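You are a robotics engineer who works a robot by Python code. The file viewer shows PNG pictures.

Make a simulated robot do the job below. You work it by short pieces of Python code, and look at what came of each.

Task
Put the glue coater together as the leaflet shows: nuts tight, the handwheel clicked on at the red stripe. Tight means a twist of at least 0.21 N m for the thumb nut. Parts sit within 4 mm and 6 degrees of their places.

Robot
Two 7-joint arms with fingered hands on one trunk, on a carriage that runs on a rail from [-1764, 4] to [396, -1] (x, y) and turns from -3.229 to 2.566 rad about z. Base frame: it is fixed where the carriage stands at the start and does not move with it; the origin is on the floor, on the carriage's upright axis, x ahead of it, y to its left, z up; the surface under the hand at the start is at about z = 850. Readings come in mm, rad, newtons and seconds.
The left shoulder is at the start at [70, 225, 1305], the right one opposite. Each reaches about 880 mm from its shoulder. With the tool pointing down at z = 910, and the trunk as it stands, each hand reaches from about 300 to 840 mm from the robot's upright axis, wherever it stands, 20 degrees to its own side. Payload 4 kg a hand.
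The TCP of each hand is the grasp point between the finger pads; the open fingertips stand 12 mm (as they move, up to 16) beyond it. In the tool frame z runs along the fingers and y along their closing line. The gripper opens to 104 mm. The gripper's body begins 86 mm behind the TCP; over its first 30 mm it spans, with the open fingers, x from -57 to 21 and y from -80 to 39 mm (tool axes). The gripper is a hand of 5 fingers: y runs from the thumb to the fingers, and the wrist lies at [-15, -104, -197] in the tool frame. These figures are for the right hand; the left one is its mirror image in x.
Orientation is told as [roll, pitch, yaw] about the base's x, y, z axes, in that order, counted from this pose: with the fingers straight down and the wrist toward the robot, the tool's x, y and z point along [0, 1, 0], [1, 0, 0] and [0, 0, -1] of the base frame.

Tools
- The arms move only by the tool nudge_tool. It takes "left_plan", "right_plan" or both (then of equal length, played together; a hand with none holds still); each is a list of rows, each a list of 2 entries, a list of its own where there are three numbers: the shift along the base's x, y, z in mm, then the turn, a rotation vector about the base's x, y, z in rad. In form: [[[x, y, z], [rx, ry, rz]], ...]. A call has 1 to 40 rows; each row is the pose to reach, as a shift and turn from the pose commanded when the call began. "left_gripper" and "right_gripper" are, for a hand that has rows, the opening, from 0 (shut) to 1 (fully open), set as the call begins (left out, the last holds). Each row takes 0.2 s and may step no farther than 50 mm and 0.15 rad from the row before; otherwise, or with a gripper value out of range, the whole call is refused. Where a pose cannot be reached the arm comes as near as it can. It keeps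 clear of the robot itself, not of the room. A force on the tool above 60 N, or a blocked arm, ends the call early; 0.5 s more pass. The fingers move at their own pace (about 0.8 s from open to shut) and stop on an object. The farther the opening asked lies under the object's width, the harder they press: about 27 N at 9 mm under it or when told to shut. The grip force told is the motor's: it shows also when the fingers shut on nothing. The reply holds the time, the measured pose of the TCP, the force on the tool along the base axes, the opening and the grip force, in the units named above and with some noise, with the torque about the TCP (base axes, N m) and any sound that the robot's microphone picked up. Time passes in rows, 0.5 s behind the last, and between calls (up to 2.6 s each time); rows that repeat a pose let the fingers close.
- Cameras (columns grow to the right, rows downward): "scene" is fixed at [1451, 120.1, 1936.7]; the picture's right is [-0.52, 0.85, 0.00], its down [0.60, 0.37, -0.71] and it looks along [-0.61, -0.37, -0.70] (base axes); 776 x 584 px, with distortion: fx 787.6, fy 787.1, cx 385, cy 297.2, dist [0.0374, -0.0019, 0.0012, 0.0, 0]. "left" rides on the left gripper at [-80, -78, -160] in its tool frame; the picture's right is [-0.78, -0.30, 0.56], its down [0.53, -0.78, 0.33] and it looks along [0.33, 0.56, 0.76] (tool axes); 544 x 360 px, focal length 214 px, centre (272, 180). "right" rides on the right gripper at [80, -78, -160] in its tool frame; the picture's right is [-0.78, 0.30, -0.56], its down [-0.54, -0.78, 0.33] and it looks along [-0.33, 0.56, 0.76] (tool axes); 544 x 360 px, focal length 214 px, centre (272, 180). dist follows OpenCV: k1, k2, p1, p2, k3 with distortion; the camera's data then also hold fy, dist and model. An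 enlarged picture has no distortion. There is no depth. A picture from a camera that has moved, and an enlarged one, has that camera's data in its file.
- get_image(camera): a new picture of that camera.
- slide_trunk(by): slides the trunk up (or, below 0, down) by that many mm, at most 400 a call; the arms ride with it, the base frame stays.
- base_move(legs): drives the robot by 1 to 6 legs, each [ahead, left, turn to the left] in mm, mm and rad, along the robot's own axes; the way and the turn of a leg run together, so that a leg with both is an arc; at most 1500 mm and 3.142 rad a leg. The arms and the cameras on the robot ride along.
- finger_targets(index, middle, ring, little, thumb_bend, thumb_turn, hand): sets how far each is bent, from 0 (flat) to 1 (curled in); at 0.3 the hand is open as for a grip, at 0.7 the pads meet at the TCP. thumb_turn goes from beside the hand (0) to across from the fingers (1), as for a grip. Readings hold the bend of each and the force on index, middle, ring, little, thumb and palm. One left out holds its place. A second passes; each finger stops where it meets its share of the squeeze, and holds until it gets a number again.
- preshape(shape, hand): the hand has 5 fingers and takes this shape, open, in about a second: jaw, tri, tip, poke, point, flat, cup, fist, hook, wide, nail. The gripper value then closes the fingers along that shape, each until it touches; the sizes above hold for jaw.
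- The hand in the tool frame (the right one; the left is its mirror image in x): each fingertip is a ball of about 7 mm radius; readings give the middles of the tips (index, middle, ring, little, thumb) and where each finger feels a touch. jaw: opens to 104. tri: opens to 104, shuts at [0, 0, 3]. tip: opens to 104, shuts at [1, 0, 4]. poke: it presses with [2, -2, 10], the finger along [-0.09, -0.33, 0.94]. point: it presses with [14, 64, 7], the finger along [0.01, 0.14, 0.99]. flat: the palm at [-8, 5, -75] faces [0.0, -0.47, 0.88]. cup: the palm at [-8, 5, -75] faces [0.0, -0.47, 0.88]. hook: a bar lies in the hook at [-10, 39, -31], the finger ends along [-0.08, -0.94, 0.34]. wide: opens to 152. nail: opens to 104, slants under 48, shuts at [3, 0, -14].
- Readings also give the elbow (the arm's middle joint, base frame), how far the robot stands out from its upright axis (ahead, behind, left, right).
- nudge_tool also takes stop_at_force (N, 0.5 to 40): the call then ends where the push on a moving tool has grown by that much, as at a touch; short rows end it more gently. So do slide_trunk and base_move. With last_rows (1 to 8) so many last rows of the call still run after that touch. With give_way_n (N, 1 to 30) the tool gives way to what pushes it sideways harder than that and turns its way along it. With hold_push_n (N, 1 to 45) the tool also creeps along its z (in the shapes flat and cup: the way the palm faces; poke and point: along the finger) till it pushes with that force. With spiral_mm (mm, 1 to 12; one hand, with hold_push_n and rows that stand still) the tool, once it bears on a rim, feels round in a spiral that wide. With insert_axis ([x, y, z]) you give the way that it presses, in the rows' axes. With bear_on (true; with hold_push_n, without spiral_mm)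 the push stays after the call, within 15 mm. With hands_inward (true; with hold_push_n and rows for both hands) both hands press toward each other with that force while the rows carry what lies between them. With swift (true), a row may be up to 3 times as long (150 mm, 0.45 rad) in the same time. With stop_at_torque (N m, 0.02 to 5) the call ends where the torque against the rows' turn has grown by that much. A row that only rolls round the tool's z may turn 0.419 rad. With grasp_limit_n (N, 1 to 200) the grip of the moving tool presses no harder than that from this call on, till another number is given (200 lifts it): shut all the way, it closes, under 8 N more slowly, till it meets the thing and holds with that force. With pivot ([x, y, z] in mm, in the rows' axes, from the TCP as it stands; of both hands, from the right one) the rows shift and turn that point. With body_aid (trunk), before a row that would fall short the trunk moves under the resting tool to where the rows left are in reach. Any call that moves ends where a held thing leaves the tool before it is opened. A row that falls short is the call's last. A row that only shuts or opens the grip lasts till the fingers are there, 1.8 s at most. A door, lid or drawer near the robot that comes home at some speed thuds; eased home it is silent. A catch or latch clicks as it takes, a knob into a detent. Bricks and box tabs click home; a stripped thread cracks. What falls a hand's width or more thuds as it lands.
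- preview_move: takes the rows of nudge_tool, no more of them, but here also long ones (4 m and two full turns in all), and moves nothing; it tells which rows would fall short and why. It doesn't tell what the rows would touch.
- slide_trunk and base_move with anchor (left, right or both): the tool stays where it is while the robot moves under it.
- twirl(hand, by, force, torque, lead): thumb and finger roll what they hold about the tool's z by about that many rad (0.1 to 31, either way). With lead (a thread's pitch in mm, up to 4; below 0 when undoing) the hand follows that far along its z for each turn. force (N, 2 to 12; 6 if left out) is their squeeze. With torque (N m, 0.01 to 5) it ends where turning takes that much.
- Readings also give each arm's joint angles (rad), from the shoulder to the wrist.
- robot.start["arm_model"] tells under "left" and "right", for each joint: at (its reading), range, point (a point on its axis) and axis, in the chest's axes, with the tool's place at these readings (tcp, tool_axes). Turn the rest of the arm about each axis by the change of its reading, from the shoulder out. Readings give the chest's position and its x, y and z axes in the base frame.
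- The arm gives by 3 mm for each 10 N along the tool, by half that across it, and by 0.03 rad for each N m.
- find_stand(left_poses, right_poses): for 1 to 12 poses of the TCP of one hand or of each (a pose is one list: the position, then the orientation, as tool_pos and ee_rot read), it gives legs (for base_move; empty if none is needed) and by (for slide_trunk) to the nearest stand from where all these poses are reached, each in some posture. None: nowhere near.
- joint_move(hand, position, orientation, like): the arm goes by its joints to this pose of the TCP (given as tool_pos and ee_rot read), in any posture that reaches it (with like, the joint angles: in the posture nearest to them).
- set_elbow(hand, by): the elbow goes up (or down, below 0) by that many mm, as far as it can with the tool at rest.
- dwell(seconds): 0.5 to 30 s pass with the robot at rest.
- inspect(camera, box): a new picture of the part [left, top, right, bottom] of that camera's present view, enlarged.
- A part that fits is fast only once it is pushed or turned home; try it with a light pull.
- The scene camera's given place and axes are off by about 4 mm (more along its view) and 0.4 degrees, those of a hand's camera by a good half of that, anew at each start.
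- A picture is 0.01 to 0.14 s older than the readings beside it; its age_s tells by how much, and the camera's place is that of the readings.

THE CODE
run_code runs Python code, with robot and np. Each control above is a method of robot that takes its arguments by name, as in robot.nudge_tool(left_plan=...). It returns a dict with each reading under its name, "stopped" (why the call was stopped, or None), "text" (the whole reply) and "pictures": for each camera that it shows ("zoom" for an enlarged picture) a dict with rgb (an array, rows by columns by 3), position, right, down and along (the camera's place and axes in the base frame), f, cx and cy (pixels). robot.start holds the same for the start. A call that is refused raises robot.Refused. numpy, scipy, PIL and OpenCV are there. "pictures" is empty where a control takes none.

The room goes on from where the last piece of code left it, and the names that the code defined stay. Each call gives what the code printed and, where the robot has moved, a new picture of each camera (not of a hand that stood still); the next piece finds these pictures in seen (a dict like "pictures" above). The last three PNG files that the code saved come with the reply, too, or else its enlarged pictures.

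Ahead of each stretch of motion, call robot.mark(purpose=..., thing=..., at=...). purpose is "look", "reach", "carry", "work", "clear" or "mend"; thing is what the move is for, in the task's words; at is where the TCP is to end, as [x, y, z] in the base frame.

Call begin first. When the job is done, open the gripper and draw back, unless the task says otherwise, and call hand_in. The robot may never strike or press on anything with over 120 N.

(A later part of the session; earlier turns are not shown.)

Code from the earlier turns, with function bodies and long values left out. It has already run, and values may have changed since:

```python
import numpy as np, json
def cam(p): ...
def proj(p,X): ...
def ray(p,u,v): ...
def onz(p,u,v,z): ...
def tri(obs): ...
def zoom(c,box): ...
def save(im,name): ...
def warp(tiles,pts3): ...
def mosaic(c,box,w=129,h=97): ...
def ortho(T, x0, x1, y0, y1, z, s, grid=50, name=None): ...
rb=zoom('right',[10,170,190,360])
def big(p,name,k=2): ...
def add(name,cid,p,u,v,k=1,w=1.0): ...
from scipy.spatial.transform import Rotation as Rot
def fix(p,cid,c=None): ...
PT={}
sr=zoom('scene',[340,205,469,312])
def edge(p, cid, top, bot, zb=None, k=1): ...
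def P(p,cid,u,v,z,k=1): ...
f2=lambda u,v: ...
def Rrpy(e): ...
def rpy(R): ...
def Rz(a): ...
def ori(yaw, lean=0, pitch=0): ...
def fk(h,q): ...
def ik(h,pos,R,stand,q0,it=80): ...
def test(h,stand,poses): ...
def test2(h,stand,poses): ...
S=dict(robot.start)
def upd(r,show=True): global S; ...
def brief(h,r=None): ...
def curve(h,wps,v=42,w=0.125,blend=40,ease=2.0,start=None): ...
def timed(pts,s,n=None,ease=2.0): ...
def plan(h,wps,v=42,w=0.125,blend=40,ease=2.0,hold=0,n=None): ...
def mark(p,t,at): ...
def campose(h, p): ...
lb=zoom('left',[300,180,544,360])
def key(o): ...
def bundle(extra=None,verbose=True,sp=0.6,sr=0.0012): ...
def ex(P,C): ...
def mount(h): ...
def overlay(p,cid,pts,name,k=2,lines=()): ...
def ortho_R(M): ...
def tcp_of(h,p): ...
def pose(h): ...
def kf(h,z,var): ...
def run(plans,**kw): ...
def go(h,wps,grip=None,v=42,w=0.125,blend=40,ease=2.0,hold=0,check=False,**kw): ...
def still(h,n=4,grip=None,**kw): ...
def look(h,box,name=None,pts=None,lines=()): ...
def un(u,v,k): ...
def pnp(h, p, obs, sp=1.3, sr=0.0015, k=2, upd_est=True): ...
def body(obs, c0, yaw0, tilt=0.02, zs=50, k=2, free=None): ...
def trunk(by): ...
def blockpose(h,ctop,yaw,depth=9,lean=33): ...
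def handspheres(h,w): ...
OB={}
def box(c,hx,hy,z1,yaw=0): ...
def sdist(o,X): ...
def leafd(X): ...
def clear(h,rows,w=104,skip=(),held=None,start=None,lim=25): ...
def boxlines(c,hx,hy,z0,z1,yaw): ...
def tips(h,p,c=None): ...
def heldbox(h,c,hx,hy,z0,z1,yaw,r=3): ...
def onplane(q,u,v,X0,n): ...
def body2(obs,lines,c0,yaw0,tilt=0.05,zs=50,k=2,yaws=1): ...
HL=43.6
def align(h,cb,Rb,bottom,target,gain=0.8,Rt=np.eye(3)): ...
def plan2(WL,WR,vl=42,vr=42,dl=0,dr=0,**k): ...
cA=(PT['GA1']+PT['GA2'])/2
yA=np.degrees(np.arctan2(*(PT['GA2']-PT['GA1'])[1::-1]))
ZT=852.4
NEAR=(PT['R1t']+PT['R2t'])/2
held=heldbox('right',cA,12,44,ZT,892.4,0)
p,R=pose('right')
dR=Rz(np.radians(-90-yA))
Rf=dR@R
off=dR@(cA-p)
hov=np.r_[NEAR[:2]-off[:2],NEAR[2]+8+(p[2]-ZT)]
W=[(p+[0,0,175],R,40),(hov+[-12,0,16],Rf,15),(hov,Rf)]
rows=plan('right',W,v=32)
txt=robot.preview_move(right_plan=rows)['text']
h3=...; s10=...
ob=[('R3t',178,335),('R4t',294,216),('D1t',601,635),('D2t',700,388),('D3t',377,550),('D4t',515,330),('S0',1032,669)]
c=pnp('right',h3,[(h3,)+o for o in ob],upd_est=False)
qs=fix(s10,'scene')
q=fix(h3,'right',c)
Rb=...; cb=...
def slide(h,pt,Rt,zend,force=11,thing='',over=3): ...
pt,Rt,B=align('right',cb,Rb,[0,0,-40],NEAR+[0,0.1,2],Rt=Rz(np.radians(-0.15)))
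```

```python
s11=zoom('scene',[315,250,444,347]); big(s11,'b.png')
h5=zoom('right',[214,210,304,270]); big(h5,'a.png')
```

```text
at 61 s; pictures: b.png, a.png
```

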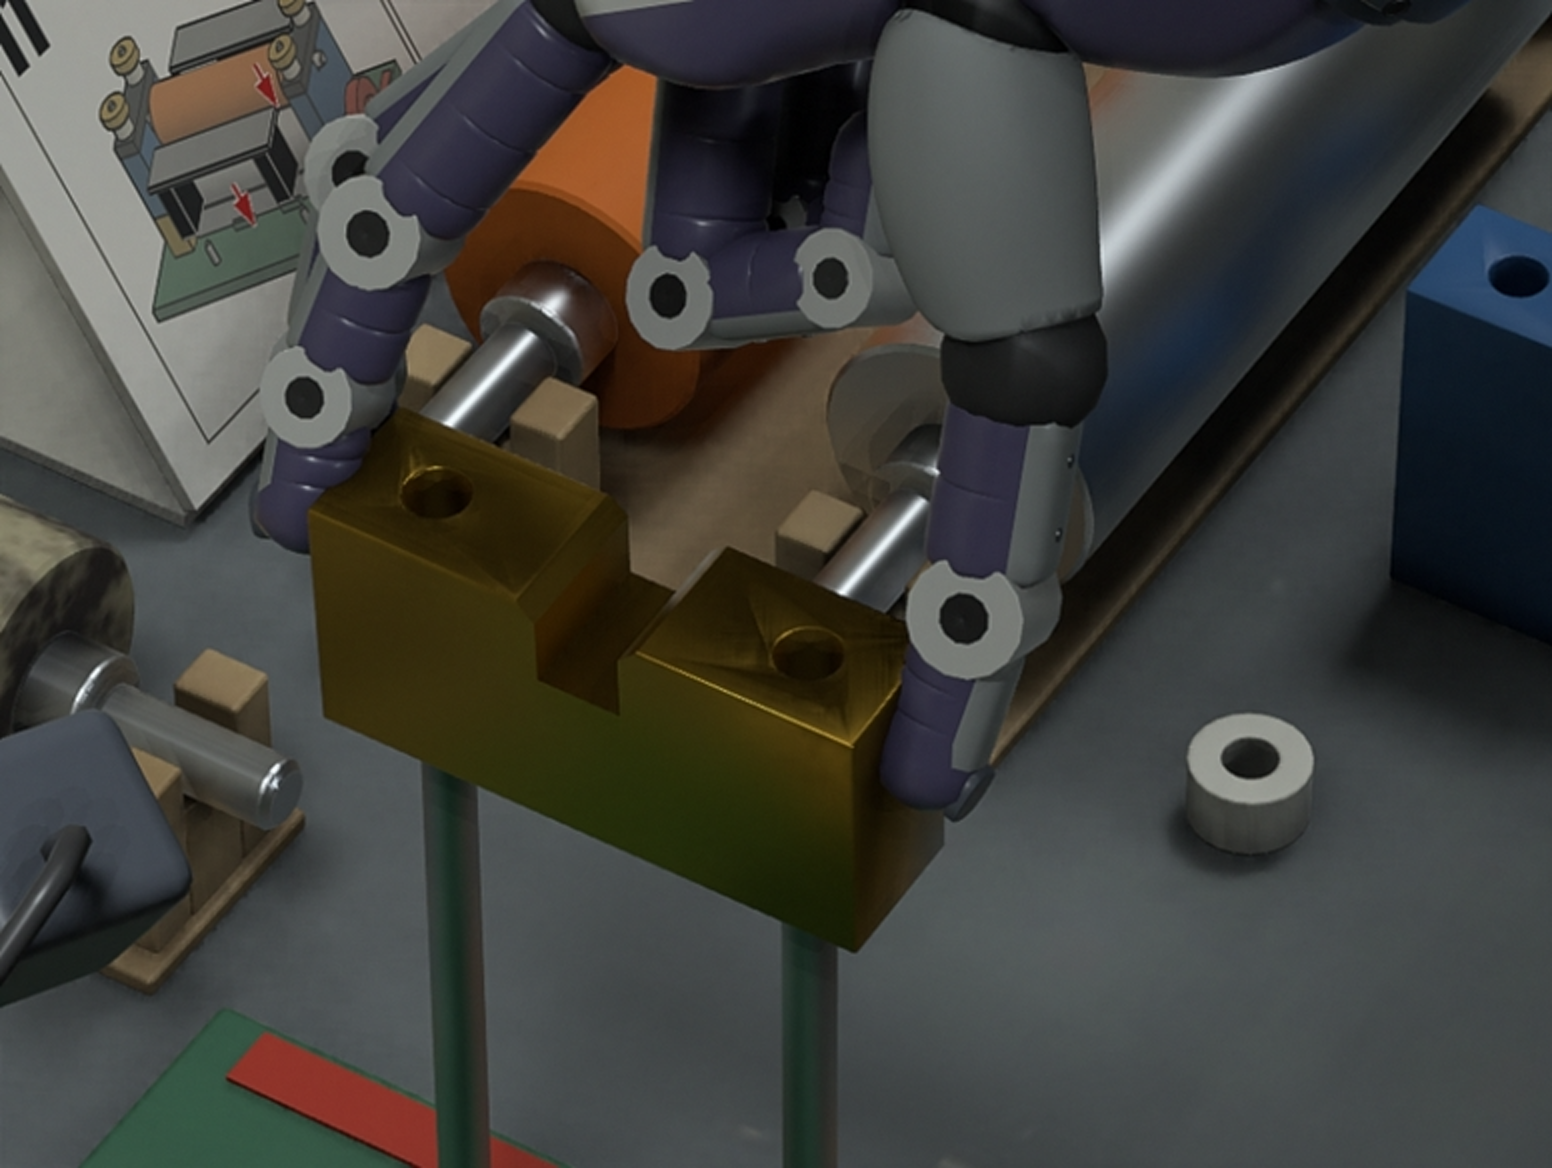

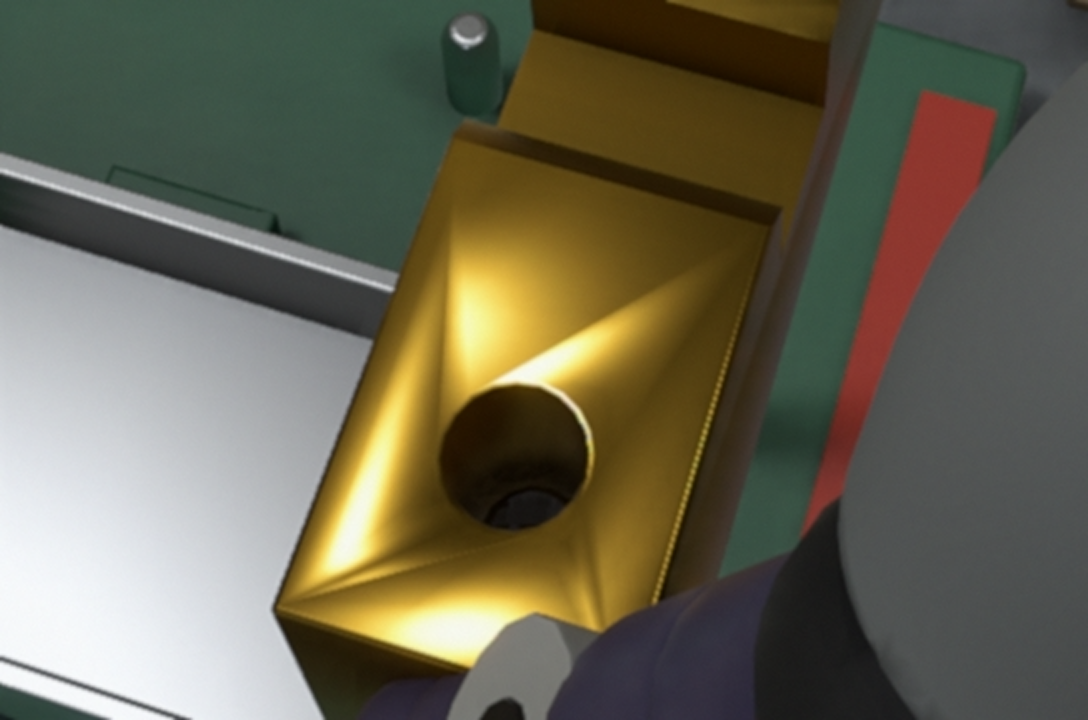

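```python
p,R=pose('right'); zend=893.0
mark('carry','second brass bearing block',[p[0],p[1],zend])
rows=[[[0.2,0.2,float(z)],[0,0,0]] for z in np.linspace(-3,zend-p[2]-3,21)]
r=run({'right':(rows,None)},stop_at_force=12)
h4=look('right',[60,60,340,330],'a.png',[PT[n] for n in PT])
```

```text
t=66.5 right pos [ 671.3 -387.8  896.1] rpy° [ 33.7  -0.7 -90.7] F [-1.8, -1.9, 1.4] T [-0.13, -0.01, 0.04] w 81.7 grip 21.8 ff [12.1, 11.0, 0.1, 0.0, 20.9, 0.0] stopped: None
   >> ["right joints allow a turn about the tool's z of: [0.175, -4.189]"]
   est [ 671.3 -387.8  896. ]
at 66 s; pictures: scene, right, a.png
```

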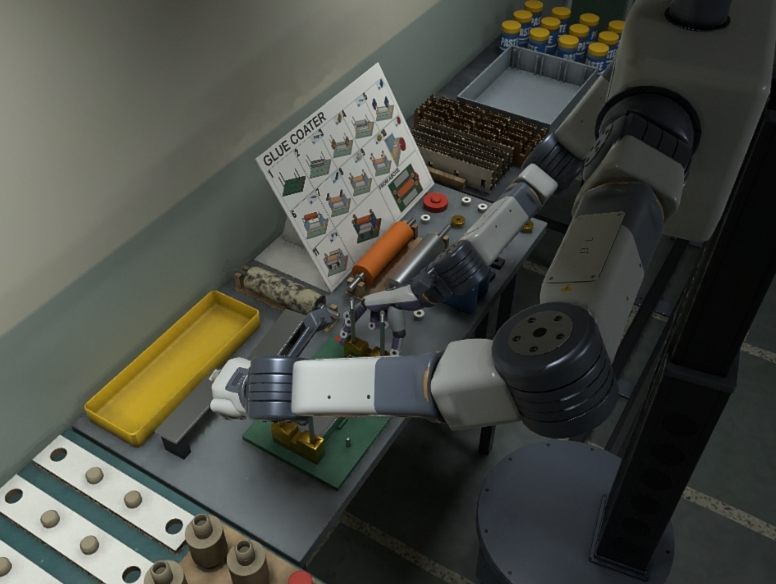

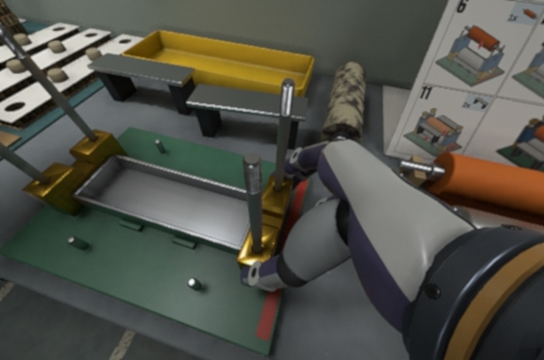

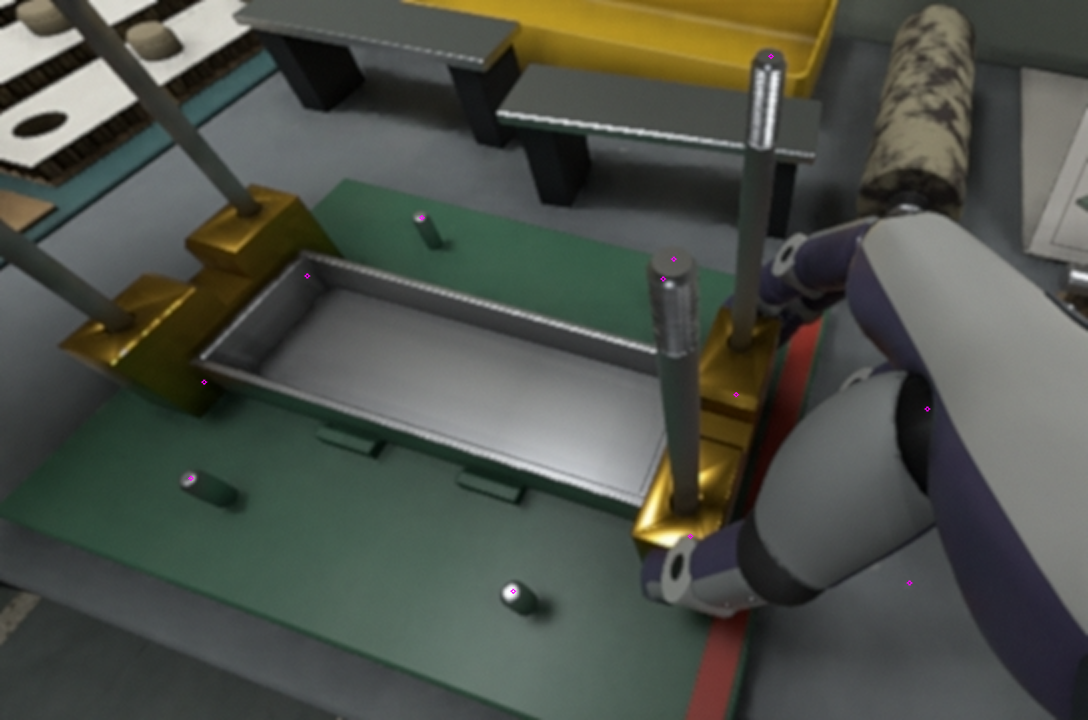

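```python
for n,u,v in [('R1t',672,263),('R2t',769,58),('D1t',511,591),('D3t',188,479),('D4t',420,217)]: add(n,'right',h4,u,v,2)
add('ST+','scene',sr,538,1070,2); add('ST+','right',rb,752,84,2); add('ST-','scene',sr,1263,232,2); add('ST-','right',rb,469,544,2); add('ST+','left',lb,202,495,2); add('ST-','left',lb,848,390,2)
add('OR+','scene',sr,181,917,2); add('OR+','right',rb,848,141,2); add('OR-','scene',sr,879,160,2); add('OR-','right',rb,643,550,2); add('OR+','left',lb,166,342,2); add('OR-','left',lb,683,215,2)
s=bundle(ex,verbose='SOBK',sp=1.1)
mark('clear','second brass bearing block',[672,-388,896])
r=still('right',1,grip=1.0)
OB['Gnear']=box(NEAR,12,44,903)
# roller diameter from the silhouette
def rad(q,A,B,u,v):
    d=ray(q,u,v); n=np.cross(B-A,d); return abs((A-q['position'])@n)/np.linalg.norm(n)
q=fix(sr,'scene'); print('radius',[rad(q,PT['ST+'],PT['ST-'],*un(u,v,2)) for u,v in [(800,560),(1000,755)]],[rad(q,PT['OR+'],PT['OR-'],*un(u,v,2)) for u,v in [(450,420),(650,620)]])
```

```text
rms 0.826532617402326
scene [-0.11  1.32  4.71] [ 7.3  0.1 -0.1]
left [ 1.03  1.4  -4.97] [-3.6 -2.5 -2.7]
right [-1.96  0.85 -2.55] [ 4.3 -1.1  0.1]
   left [ 349.6 -455.3 1357.8] [ 0.2 -0.2  0.9] [ 0.3  0.3 -0.1]
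   left [ 441.8 -120.5 1357.3] [0.  0.2 1. ] [ 1.2 -0.8 -0.7]
   left [ 507.7 -255.9 1107.4] [-0.3 -0.1 -1. ] [-0.4 -1.2  1.1]
   left [ 695.6 -310.2 1060.1] [0.1 1.7 0.7] [0.1 0.3 0.1]
   left [ 705.7 -308.9 1042. ] [ 0.  -0.8 -0.8] [-0.8 -0.3 -1.3]
   left [ 905.3 -310.1 1225.9] [0.4 0.1 0.3] [-0.1  0.4 -0.5]
   left [ 907.2 -307.2 1071.5] [-0.3 -0.4 -1.3] [-0.3  0.   0.2]
   left [ 908.2 -306.  1198.7] [ 0.5 -0.6  0.3] [-0.4  0.5  0.9]
   left [1051.6 -307.8 1096.1] [-1.   1.3 -0.4] [-0.3  0.8  0.4]
   left [1051.8 -313.9 1027.9] [ 0.7 -0.6 -0.3] [ 0.3 -0.4 -0.4]
   right [  68.2 -393.2 1396.6] [-0.3 -0.7  0. ] [ 0.3 -0.2  0.3]
   right [ 334.9 -387.4 1396.9] [-0.7  1.4 -0.1] [-0.4 -1.  -0.2]
   right [ 581.5 -306.9 1107. ] [-0.   0.2  0.2] [0.9 0.2 0.2]
   right [ 652.  -306.3 1072.7] [ 0.3 -0.2  0.3] [-0.5  0.5 -0.3]
   right [ 653.  -310.1 1225.2] [-0.1 -0.3 -0.8] [0.4 0.2 0. ]
B1a [ 447.  -304.9  914.4] [0.3, 0.2]
B1b [ 446.9 -365.2  914.4] [0.0, 0.3, 0.3]
B2a [ 393.  -304.8  914.4] [0.4, 0.3]
B2b [ 393.  -365.   914.5] [0.1, 0.1, 0.1]
K1b [ 344.7 -371.6  861.8] [0.3, 0.4]
K2a [ 303.1 -311.7  861.8] [0.2, 0.1]
K2b [ 304.2 -371.7  861.9] [0.3, 0.3, 0.2]
OR+ [ 548.6 -508.   883.9] [0.2, 0.4, 0.4]
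OR- [ 301.5 -507.3  885.4] [0.2, 0.7, 0.7]
S0 [ 516.4 -372.7  861.7] [0.1, 0.4, 0.3, 0.4, 0.2, 0.3, 0.3, 0.1]
S1 [ 256.4 -503.9  861.9] [0.3, 0.1, 0.4, 0.1]
S2 [ 153.7 -456.9  861.8] [0.0, 0.1]
S3 [ 157.2 -415.6  861.8] [0.1, 0.1]
ST+ [ 549.  -433.9  884.5] [0.3, 0.7, 0.5]
ST- [ 282.1 -433.4  885. ] [0.1, 0.2, 0.2]
t=73.5 right pos [ 671.2 -387.9  896.6] rpy° [ 33.5  -0.3 -90.8] F [0.6, 0.5, -0.6] T [0.03, -0.01, 0.02] w 97.9 grip 0.0 ff [0.0, 0.0, 0.1, 0.1, 0.0, 0.0] stopped: None
   >> ["right joints allow a turn about the tool's z of: [0.175, -4.363]"]
   est [ 671.3 -387.8  896. ]
radius [np.float64(24.58402908324304), np.float64(26.193418332141036)] [np.float64(25.620238328728355), np.float64(26.693488493297092)]
at 74 s; pictures: scene, right
```

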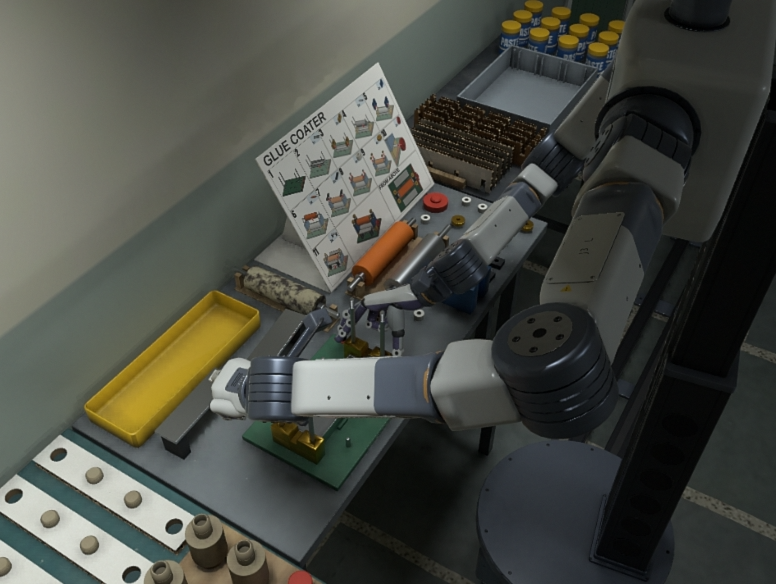

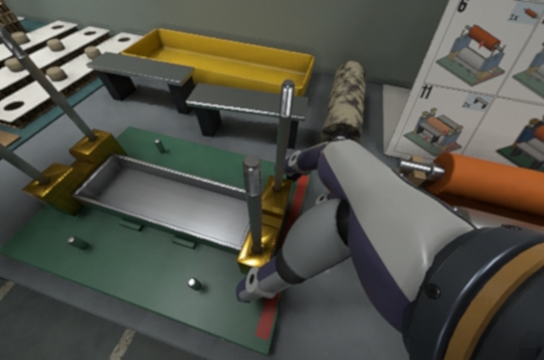

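```python
p,R=pose('right')
WR=[(p+[-25,0,42],R,30),((520,-410,1010),ori(-90,-30),100),((190,-420,1020),ori(-90,-25))]
gs=np.array([422,-433.7,888.2])
WL=[((780,-410,1085),ori(-90,8),100),((560,-430,1075),ori(-90),80),(gs+[0,0,130],ori(-90),50),(gs+[0,0,50],ori(-90))]
a,b=plan2(WL,WR,dl=3)
clear('left',a,60); clear('right',b); txt=robot.preview_move(left_plan=a,right_plan=b)['text']; print(len(a),txt)
if 'every row' in txt:
    mark('reach','steel roller',gs+[0,0,50])
    r=run({'left':(a,0.565),'right':(b,None)})
    print(S['left_fingertips'])
    k1=look('left',[160,60,480,340],'a.png',[PT[n] for n in PT])
```

```text
clearance {'B1': (20.3, 'row20.0', (0, -37, 3)), 'B2': (22.3, 'row20.0', (0, -37, 3)), 'steel': (18.8, 'row20.0', (0, -37, 3)), 'orange': (18.9, 'row20.0', (-7, 37, 4))}
clearance {'R1': (15.7, 'row0.0', (0, -59, 3)), 'R2': (11.6, 'row0.0', (11, 44, -50)), 'base': (15.8, 'row0.0', (-10, 59, 4)), 'tray': (24.6, 'row0.0', (0, -59, 3)), 'dirty': (22.6, 'row0.2', (-10, 64, -22)), 'Gnear': (5.5, 'row0.0', (0, -59, 3))}
20 left hand would fall short: row 13, 14, 15, 16, 17, 18, 19, 20 (row 13: joint 1, 2 at its end (1 is at the shoulder); short by 7.0 mm and 0.0 rad; another posture of the arm reaches the last pose; with body_aid the robot looks for a place from which the rows are in reach)
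left fingertips at the last pose, as now bent (base frame): [[414.0, -488.0, 935.0], [431.0, -492.0, 935.0], [447.0, -426.0, 994.0], [458.0, -424.0, 1000.0], [422.0, -373.0, 937.0]]
right fingertips at the last pose, as now bent (base frame): [[200.0, -478.0, 1016.0], [185.0, -479.0, 1008.0], [145.0, -413.0, 1055.0], [133.0, -411.0, 1057.0], [192.0, -360.0, 1015.0]]
at 74 s; pictures: scene
```

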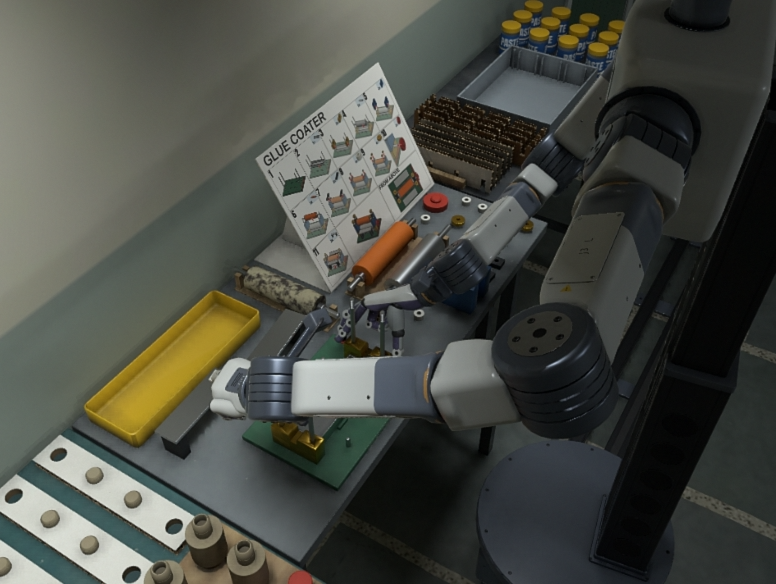

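```python
print(S['left_joint angles'],S['left_elbow'],S['chest position'])
def pv(h,W,**k):
    rows=plan(h,W,**k); t=robot.preview_move(**{h+'_plan':rows})['text'].split('\n')[0]; print(len(rows),t); return rows
for y,ln,z in ((-480,8,1075),(-480,20,1075),(-430,25,1060),(-520,10,1060)):
    WL=[((780,y,1075),ori(-90,ln),100),((580,y,z),ori(-90,ln),80),(gs+[10,0,110],ori(-90,0),50),(gs+[0,0,50],ori(-90))]
    a=pv('left',WL)
```

```text
[0.375, 1.578, -0.831, 1.583, -0.866, 0.599, 2.618] [966.0, 7.2, 1380.4] [395.3, -0.8, 1387.1]
17 left hand would fall short: row 11, 12, 13, 14, 15, 16, 17 (row 11: joint 1, 2 at its end (1 is at the shoulder); short by 38.0 mm and 0.017 rad; another posture of the arm reaches the last pose; with body_aid the robot looks for a place from which the rows are in reach)
17 left hand would fall short: row 11, 12, 13, 14, 15, 16, 17 (row 11: joint 1, 2 at its end (1 is at the shoulder); short by 20.0 mm and 0.017 rad; another posture of the arm reaches the last pose; with body_aid the robot looks for a place from which the rows are in reach)
17 left hand would fall short: row 11, 12, 13, 14, 15, 16, 17 (row 11: joint 1, 2 at its end (1 is at the shoulder); short by 12.0 mm and 0.017 rad; another posture of the arm reaches the last pose; with body_aid the robot looks for a place from which the rows are in reach)
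18 left hand would fall short: row 11, 12, 13, 14, 15, 16, 17, 18 (row 11: joint 1, 2 at its end (1 is at the shoulder); short by 38.0 mm and 0.017 rad; another posture of the arm reaches the last pose; with body_aid the robot looks for a place from which the rows are in reach)
at 74 s; pictures: scene
```

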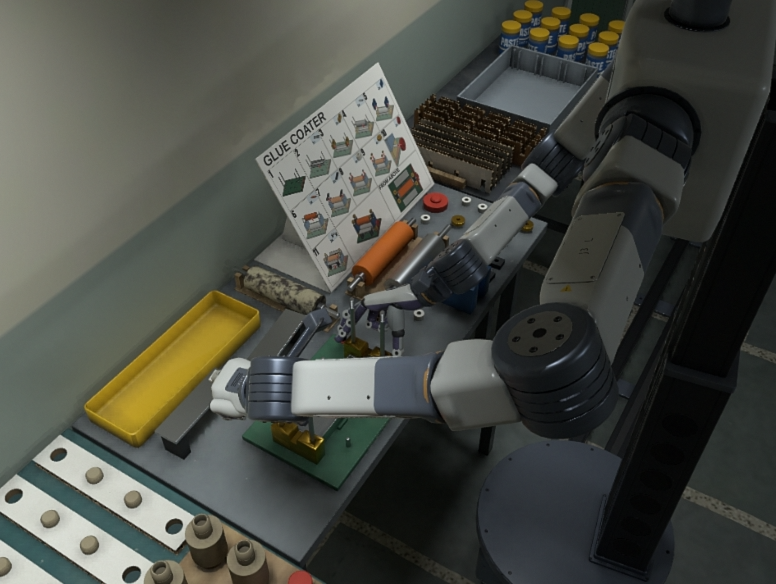

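```python
def stand():
    x,y,hd=S['robot x, y, heading']; return (395.3,-1.0,hd,S['chest position'][2])
def fkw(h,q):
    x,y,hd,zc=stand(); p,R,pts,_=fk(h,q); Rc=Rz(hd); return Rc@p+[x,y,zc],Rc@R,pts@Rc.T+[x,y,zc]
print(fkw('left',S['left_joint angles'])[0],S['left_tool_pos'])
def jpath(h,q1,w=60,n=12):
    q0=np.array(S[h+'_joint angles']); rows=[]; p0,Ra=pose(h)
    for t in np.linspace(0,1,n+1)[1:]:
        p,R,pts=fkw(h,q0+t*(q1-q0)); rows.append([list(p-p0),list(Rot.from_matrix(R@Ra.T).as_rotvec())]); print(np.round(p),np.round(np.degrees(rpy(R))),np.round(pts[3]))
    clear(h,rows,w,lim=60)
for tp in (gs+[0,0,130],gs+[0,0,60]):
    q1,e,m,el=ik('left',tp,ori(-90),stand(),[0.6,0.6,-1.2,2.0,0.2,-1.1,1.0]); print(q1,e,m,el); jpath('left',q1)
```

```text
[ 950.615 -378.272 1059.676] [950.1, -379.2, 1059.9]
[ 0.827  0.289 -1.414  1.992  0.245 -1.631  1.322] 2.351609481170724e-13 0.3757412159843454 [ 746.53  -262.484 1165.08 ]
[ 906. -427. 1048.] [-23. -10. -89.] [ 966.   -8. 1347.]
[ 862. -471. 1043.] [-26. -17. -86.] [ 962.  -25. 1315.]
[ 819. -508. 1040.] [-29. -23. -81.] [ 954.  -46. 1285.]
[ 777. -537. 1037.] [-31. -26. -76.] [ 942.  -68. 1258.]
[ 734. -558. 1034.] [-33. -27. -72.] [ 927.  -92. 1234.]
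[ 688. -569. 1028.] [-32. -26. -69.] [ 909. -117. 1213.]
[ 640. -572. 1021.] [-30. -23. -68.] [ 888. -143. 1196.]
[ 591. -563. 1015.] [-26. -19. -69.] [ 864. -169. 1182.]
[ 541. -544. 1010.] [-21. -15. -72.] [ 838. -194. 1172.]
[ 494. -515. 1008.] [-15. -10. -77.] [ 809. -219. 1166.]
[ 453. -477. 1011.] [ -8.  -5. -83.] [ 779. -242. 1164.]
[ 422. -434. 1018.] [ -0.   0. -90.] [ 747. -262. 1165.]
clearance {'R2': (58.0, 'row7.0', (15, -71, -153)), 'R3': (35.6, 'row1.0', (0, -37, 3)), 'R4': (13.5, 'row1.6', (0, -37, 3)), 'leaf': (38.4, 'row8.6', (-7, 37, 4))}
[ 0.461  0.23  -1.183  1.856 -0.042 -1.483  1.057] 2.9388190372493086e-13 0.5238814461406878 [ 713.453 -176.536 1090.276]
[ 910. -421. 1038.] [-21.  -9. -90.] [ 966.   -7. 1345.]
[ 869. -458. 1021.] [-22. -16. -89.] [ 960.  -23. 1310.]
[ 829. -490. 1008.] [-23. -22. -87.] [ 951.  -39. 1276.]
[ 789. -515.  995.] [-23. -26. -83.] [ 937.  -55. 1244.]
[ 749. -533.  983.] [-23. -28. -80.] [ 920.  -72. 1215.]
[ 707. -543.  970.] [-22. -28. -77.] [ 899.  -89. 1187.]
[ 663. -545.  958.] [-19. -26. -75.] [ 874. -106. 1163.]
[ 616. -539.  946.] [-16. -23. -75.] [ 847. -122. 1141.]
[ 567. -524.  938.] [-12. -18. -77.] [ 816. -137. 1123.]
[ 517. -501.  935.] [ -8. -13. -80.] [ 784. -152. 1108.]
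[ 468. -471.  938.] [ -4.  -7. -84.] [ 749. -165. 1097.]
[ 422. -434.  948.] [ -0.   0. -90.] [ 713. -177. 1090.]
clearance {'R1': (13.9, 'row7.2', (15, -104, -197)), 'R2': (-0.1, 'row7.4', (15, -45, -128)), 'R3': (27.9, 'row1.2', (0, -37, 3)), 'R4': (-3.5, 'row1.8', (0, -37, 3)), 'B1': (27.6, 'row12.0', (0, -37, 3)), 'B2': (29.3, 'row12.0', (0, -37, 3)), 'steel': (6.4, 'row10.2', (0, -37, 3)), 'orange': (12.7, 'row10.0', (0, -37, 3)), 'cradle+': (20.9, 'row9.4', (0, -37, 3)), 'dirty': (8.8, 'row8.4', (0, -37, 3)), 'T1': (22.6, 'row6.8', (0, -37, 3)), 'leaf': (24.8, 'row9.0', (-7, 37, 4))}
at 74 s; pictures: none, as the robot has not moved
```

```python
import itertools
for yaw,ln,pt_,y in itertools.product((-65,-115),(0,25),(-20,0,20),(-420,)):
    WL=[((780,y,1065),ori(yaw,ln,pt_),100),((580,y,1055),ori((yaw-90)/2,ln/2,pt_/2),80),(gs+[10,0,110],ori(-90,0),50),(gs+[0,0,50],ori(-90))]
    print(yaw,ln,pt_,y,end=' '); rows=plan('left',WL); print(robot.preview_move(left_plan=rows)['text'].split('\n')[0][:130])
```

```text
-65 0 -20 -420 left hand would fall short: row 16 (row 16: the arm would meet the other arm; short by 28.0 mm and 0.0 rad; another posture of the
-65 0 0 -420 left hand would fall short: row 10, 11, 12, 13, 14, 15, 16, 17 (row 10: joint 1, 2 at its end (1 is at the shoulder); short by 40.
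-65 0 20 -420 left hand would fall short: row 10, 11, 12, 13, 14, 15, 16, 17 (row 10: joint 1, 2 at its end (1 is at the shoulder); short by 16.
-65 25 -20 -420 left hand would fall short: row 17 (row 17: the arm would meet the other arm; short by 11.0 mm and 0.0 rad; another posture of the
-65 25 0 -420 left hand would fall short: row 10, 11, 12, 13, 14, 15, 16 (row 10: joint 1, 2 at its end (1 is at the shoulder); short by 31.0 mm
-65 25 20 -420 left hand would fall short: row 10, 11, 12, 13, 14, 15, 16 (row 10: joint 1, 2 at its end (1 is at the shoulder); short by 13.0 mm
-115 0 -20 -420 left hand would fall short: row 11, 12, 13, 14, 15, 16, 17 (row 11: joint 5, 7 at its end (1 is at the shoulder); short by 31.0 mm
-115 0 0 -420 left hand would fall short: row 11, 12, 13, 14, 15, 16, 17 (row 11: joint 1, 2 at its end (1 is at the shoulder); short by 33.0 mm
-115 0 20 -420 left hand would fall short: row 7, 8, 9, 10, 11, 12, 13, 14, 15, 16, 17 (row 7: joint 2, 7 at its end (1 is at the shoulder); shor
-115 25 -20 -420 every row is in reach
-115 25 0 -420 left hand would fall short: row 11, 12, 13, 14, 15, 16 (row 11: joint 1, 2 at its end (1 is at the shoulder); short by 42.0 mm and
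-115 25 20 -420 left hand would fall short: row 11, 12, 13, 14, 15, 16, 17 (row 11: joint 5, 7 at its end (1 is at the shoulder); short by 5.0 mm
at 74 s; pictures: scene
```

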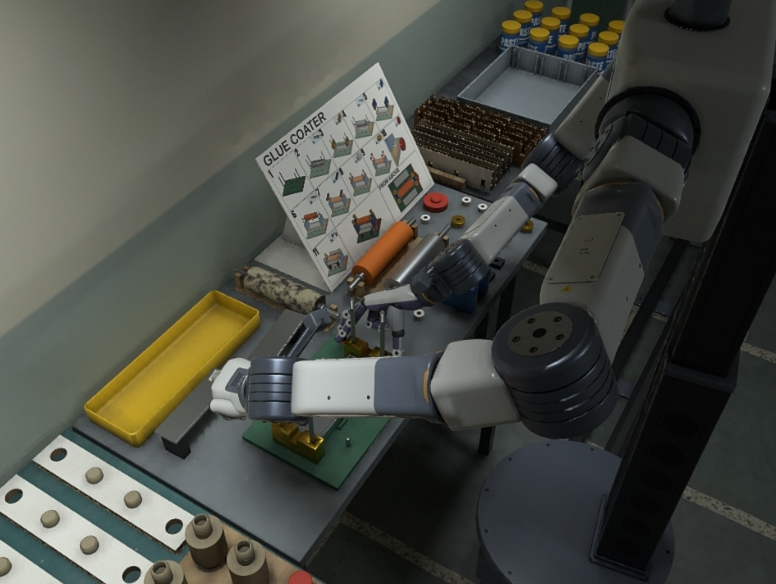

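```python
for yaw,ln,pt_ in ((-90,15,-10),(-90,15,-15),(-90,15,-20),(-90,15,-25),(-80,15,-20)):
    WL=[((780,-430,1068),ori(yaw,ln,pt_),100),((580,-435,1058),ori((yaw-90)/2,ln/2,pt_/2),80),(gs+[10,0,110],ori(-90,0),50),(gs+[0,0,50],ori(-90))]
    a,b=plan2(WL,WR,dl=3); print(yaw,ln,pt_,robot.preview_move(left_plan=a,right_plan=b)['text'].split('\n')[0][:130])
clear('left',a,60)
```

```text
-90 15 -10 left hand would fall short: row 13, 14, 15, 16, 17, 18, 19 (row 13: joint 1, 2 at its end (1 is at the shoulder); short by 28.0 mm
-90 15 -15 left hand would fall short: row 13, 14, 15, 16, 17, 18, 19 (row 13: joint 1, 2 at its end (1 is at the shoulder); short by 33.0 mm
-90 15 -20 left hand would fall short: row 13, 14, 15, 16, 17, 18, 19 (row 13: joint 1, 2 at its end (1 is at the shoulder); short by 42.0 mm
-90 15 -25 every row is in reach
-80 15 -20 every row is in reach
clearance {'B1': (20.3, 'row19.0', (0, -37, 3)), 'B2': (22.3, 'row19.0', (0, -37, 3)), 'steel': (18.8, 'row19.0', (0, -37, 3)), 'orange': (18.9, 'row19.0', (-7, 37, 4))}
at 74 s; pictures: scene
```

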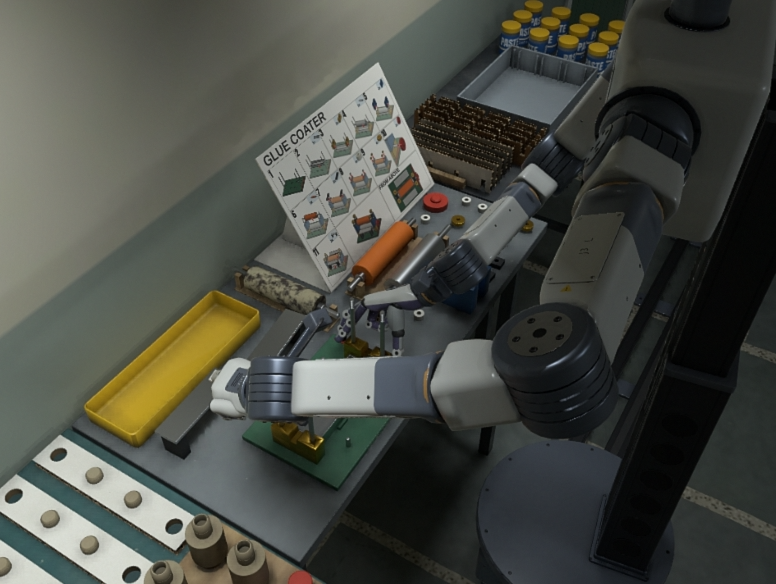

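```python
mark('reach','steel roller',gs+[0,0,50])
r=upd(robot.set_elbow(hand='left',by=-130)); brief('left'); print(S['left_joint angles'],S['left_elbow'])
kf('left',S['left_tool_pos'],1.1)
WL=[((780,-425,1070),ori(-90,10),100),((570,-433,1060),ori(-90,3),80),(gs+[5,0,110],ori(-90,0),50),(gs+[0,0,50],ori(-90))]
a,b=plan2(WL,WR,dl=3)
clear('left',a,60); txt=robot.preview_move(left_plan=a,right_plan=b)['text']; print(len(a),txt)
if 'every row' in txt:
    r=run({'left':(a,0.565),'right':(b,None)})
    print(S['left_fingertips'],S['left_joint angles'],S['left_elbow'])
    k1=look('left',[160,60,480,340],'a.png',[PT[n] for n in PT])
```

```text
t=74.0 left pos [ 950.  -379.2 1059.9] rpy° [-20.1   0.1 -89.8] F [-0.1, -0.6, -0.2] T [0.04, 0.01, -0.03] w 102.9 grip 0.0 ff [0.0, 0.0, 0.0, 0.1, 0.0, 0.0] stopped: None
   >> ['left hand out of reach, approached as far as the arm can: row 1']
[0.375, 1.578, -0.831, 1.583, -0.866, 0.599, 2.618] [966.0, 7.2, 1380.4]
clearance {'B1': (20.3, 'row20.0', (0, -37, 3)), 'B2': (22.3, 'row20.0', (0, -37, 3)), 'steel': (18.8, 'row20.0', (0, -37, 3)), 'orange': (18.9, 'row20.0', (-7, 37, 4))}
20 left hand would fall short: row 14, 15, 16, 17, 18, 19, 20 (row 14: joint 1, 2 at its end (1 is at the shoulder); short by 40.0 mm and 0.017 rad; another posture of the arm reaches the last pose; with body_aid the robot looks for a place from which the rows are in reach)
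left fingertips at the last pose, as now bent (base frame): [[414.0, -488.0, 934.0], [431.0, -492.0, 934.0], [447.0, -426.0, 994.0], [458.0, -424.0, 1000.0], [422.0, -373.0, 937.0]]
right fingertips at the last pose, as now bent (base frame): [[200.0, -478.0, 1016.0], [185.0, -479.0, 1008.0], [145.0, -413.0, 1055.0], [133.0, -411.0, 1057.0], [192.0, -360.0, 1015.0]]
at 74 s; pictures: scene
```

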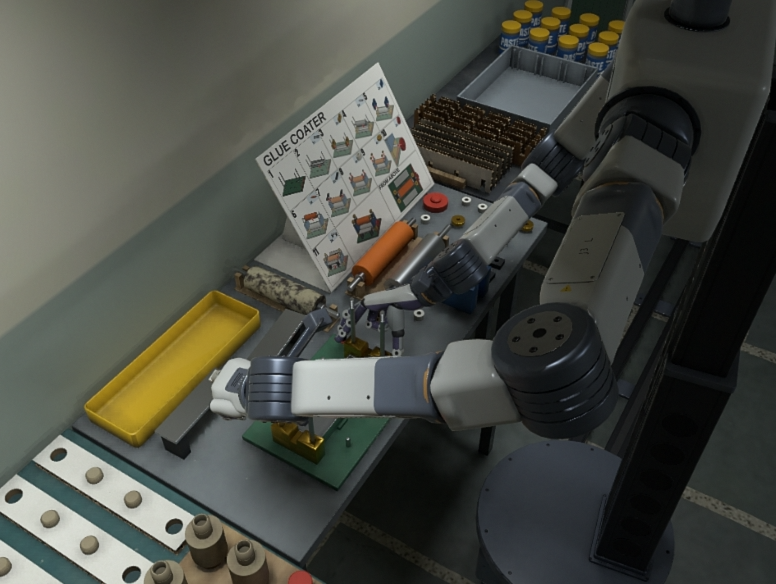

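```python
yaw,ln,pt_=-80,15,-28
WL=[((790,-430,1072),ori(yaw,ln,pt_),100),((580,-435,1062),ori((yaw-90)/2,ln/2,pt_/2),80),(gs+[12,0,130],ori(-90,0),40),(gs+[0,0,80],ori(-90))]
a,b=plan2(WL,WR,dl=3)
clear('left',a,60,lim=35); txt=robot.preview_move(left_plan=a,right_plan=b)['text']; print(len(a),txt)
if 'every row' in txt:
    r=run({'left':(a,0.565),'right':(b,None)})
    print(S['left_fingertips'],S['left_joint angles'],S['left_elbow'])
    k1=look('left',[160,60,480,340],'a.png',[PT[n] for n in PT])
```

```text
clearance {'R2': (33.6, 'row10.8', (0, -37, 3))}
19 every row is in reach
left fingertips at the last pose, as now bent (base frame): [[414.0, -488.0, 964.0], [431.0, -492.0, 964.0], [447.0, -426.0, 1024.0], [458.0, -424.0, 1030.0], [422.0, -373.0, 967.0]]
right fingertips at the last pose, as now bent (base frame): [[200.0, -478.0, 1016.0], [185.0, -479.0, 1008.0], [145.0, -413.0, 1055.0], [133.0, -411.0, 1057.0], [192.0, -360.0, 1015.0]]
t=80.3 left pos [ 421.4 -432.   968.5] rpy° [  0.2   0.  -90. ] F [-0.2, 0.4, 0.2] T [-0.02, 0.01, -0.04] w 59.1 grip 0.0 ff [0.0, 0.0, 0.1, 0.1, 0.1, 0.0] stopped: None
   >> ["left joints allow a turn about the tool's z of: [4.189, -0.873]", "right joints allow a turn about the tool's z of: [1.92, -0.524]"]
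   est [ 421.7 -432.7  968.4]
t=80.3 right pos [ 192.4 -419.4 1015.2] rpy° [ 25.2  -0.1 -90.3] F [-0.4, -1.2, 0.0] T [-0.01, 0.04, 0.0] w 97.9 grip 0.0 ff [0.0, 0.0, 0.1, 0.1, 0.0, 0.0] stopped: None
   >> ["left joints allow a turn about the tool's z of: [4.189, -0.873]", "right joints allow a turn about the tool's z of: [1.92, -0.524]"]
   est [ 192.4 -419.4 1015.3]
[[-9.0, 36.8, 3.6], [9.2, 35.2, 4.8], [25.1, -6.5, -55.0], [35.8, -7.4, -62.5], [-1.2, -37.5, 3.6]] [0.45, 0.213, -1.14, 1.901, -0.044, -1.539, 1.011] [708.4, -176.7, 1090.0]
at 80 s; pictures: scene, right, left, a.png
```

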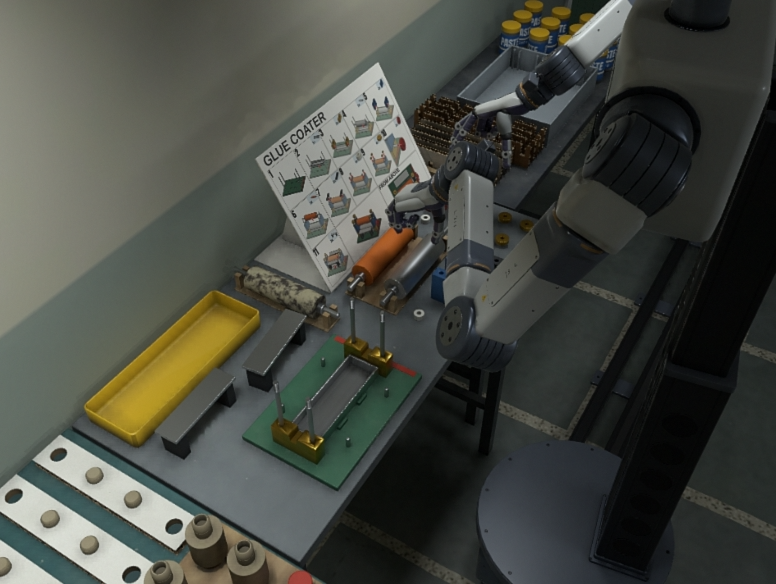

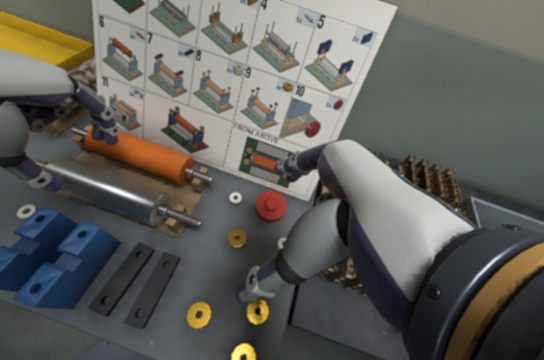

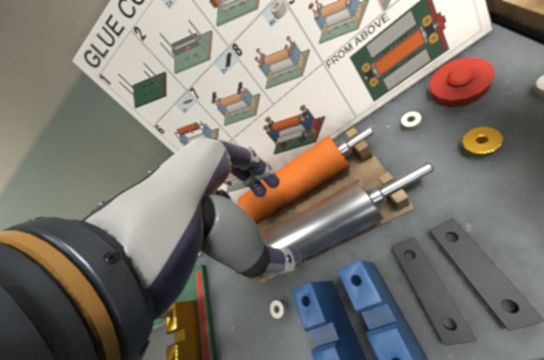

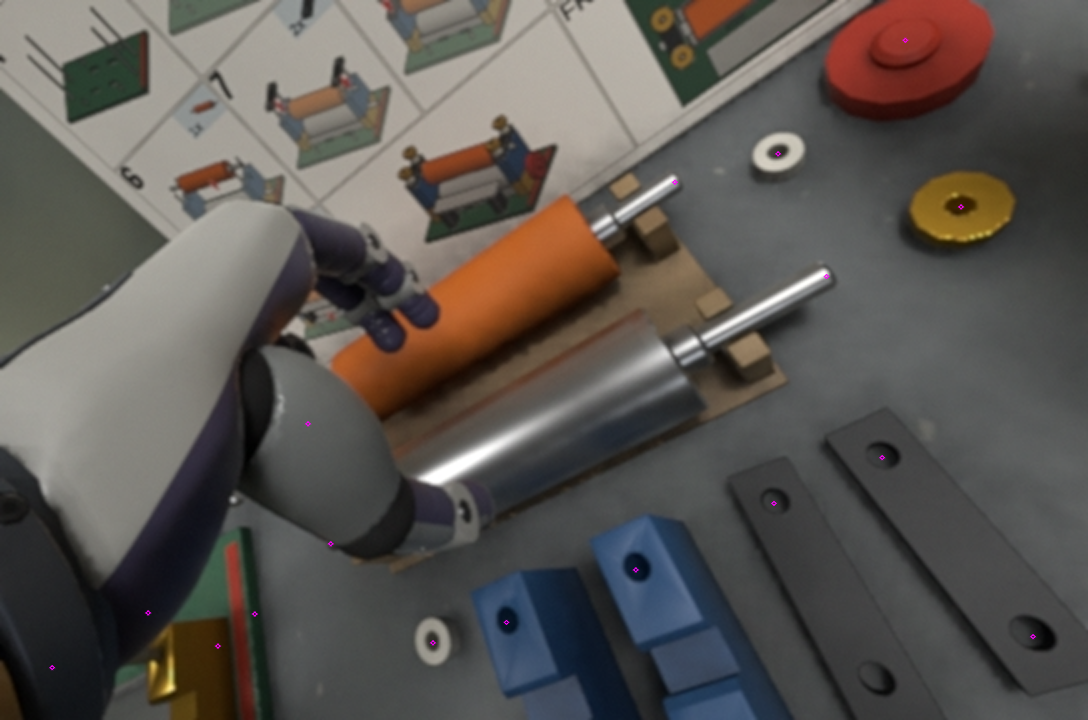

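```python
ob=[('S1',778,152),('N1',961,205),('Wb',905,39),('K1b',774,501),('K2b',883,455),('K2a',1033,633),('B1b',506,620),('B2b',636,567),('S0',433,640),('ST-',826,275),('OR-',674,181)]
for n,u,v in ob: add(n,'left',k1,u,v,2)
add('K1a','left',k1,877,679,2); add('K1a','right',rb,309,298,2)
s=bundle(ex,verbose='K',sp=1.1)
c=pnp('left',k1,[(k1,)+o for o in ob])
FAR=(PT['R3t']+PT['R4t'])/2; NEAR=(PT['R1t']+PT['R2t'])/2; CEN=np.mean([PT['R%db'%i] for i in (1,2,3,4)],0); ZB=CEN[2]; print(FAR,NEAR,CEN)
s12=zoom('scene',[255,320,415,475])
overlay(s12,'scene',[],'a.png',lines=boxlines(FAR,12,43.6,ZB,ZB+40,0)+boxlines(NEAR,12,43.6,ZB,ZB+40,0)+boxlines(CEN,90,30,ZB,ZB+22,0))
```

```text
rms 0.8085332065680139
scene [-0.11  1.22  4.54] [ 7.2  0.1 -0.2]
left [ 1.07  1.5  -4.95] [-3.6 -2.6 -2.8]
right [-1.9   0.89 -2.47] [ 4.3 -1.2 -0. ]
   left [ 339.2 -355.1 1127.5] [-0.2  0.5 -0.3] [-0.  -0.2 -0. ]
   left [ 349.6 -455.3 1357.8] [ 0.2 -0.3  0.9] [ 0.3  0.4 -0.2]
   left [ 441.8 -120.5 1357.3] [0.  0.2 0.9] [ 1.2 -0.8 -0.7]
   left [ 507.7 -255.9 1107.4] [-0.3 -0.1 -0.9] [-0.4 -1.1  1.1]
   left [ 695.6 -310.2 1060.1] [0.1 1.6 0.7] [0.2 0.3 0.1]
   left [ 705.7 -308.9 1042. ] [ 0.1 -0.9 -0.7] [-0.8 -0.2 -1.3]
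   left [ 905.3 -310.1 1225.9] [0.4 0.1 0.3] [-0.1  0.3 -0.5]
   left [ 907.2 -307.2 1071.5] [-0.3 -0.4 -1.3] [-0.3 -0.   0.2]
   left [ 908.2 -306.  1198.7] [ 0.5 -0.6  0.3] [-0.4  0.5  0.9]
   left [1051.6 -307.8 1096.1] [-0.9  1.2 -0.4] [-0.4  0.8  0.4]
   left [1051.8 -313.9 1027.9] [ 0.8 -0.6 -0.3] [ 0.2 -0.4 -0.4]
   right [  68.2 -393.2 1396.6] [-0.3 -0.7  0.1] [ 0.3 -0.1  0.3]
   right [ 334.9 -387.4 1396.9] [-0.7  1.4 -0.2] [-0.4 -1.  -0.2]
   right [ 581.5 -306.9 1107. ] [-0.   0.2  0.2] [0.9 0.2 0.2]
   right [ 652.  -306.3 1072.7] [ 0.3 -0.2  0.3] [-0.5  0.6 -0.4]
   right [ 653.  -310.1 1225.2] [-0.1 -0.3 -0.8] [0.4 0.2 0. ]
K1a [ 351.7 -300.6  785.7] [0.0, 0.0]
K1b [ 344.5 -371.6  861.6] [0.3, 0.3, 0.0]
K2a [ 302.9 -311.7  861.5] [0.2, 0.0, 0.1]
K2b [ 304.  -371.8  861.6] [0.3, 0.5, 0.1, 0.3]
pnp [-0.2  0.5 -0.3] [-0.1 -0.2 -0. ] res [0.1 0.1 0.1 0.  0.3 0.1 0.2 0.1 0.3 0.2 0.3] tcp [ 420.2 -433.2  968.3]
[ 884.515 -387.469 1009.703] [ 674.966 -387.372 1009.772] [ 780.039 -387.568  862.567]
at 80 s; pictures: a.png
```

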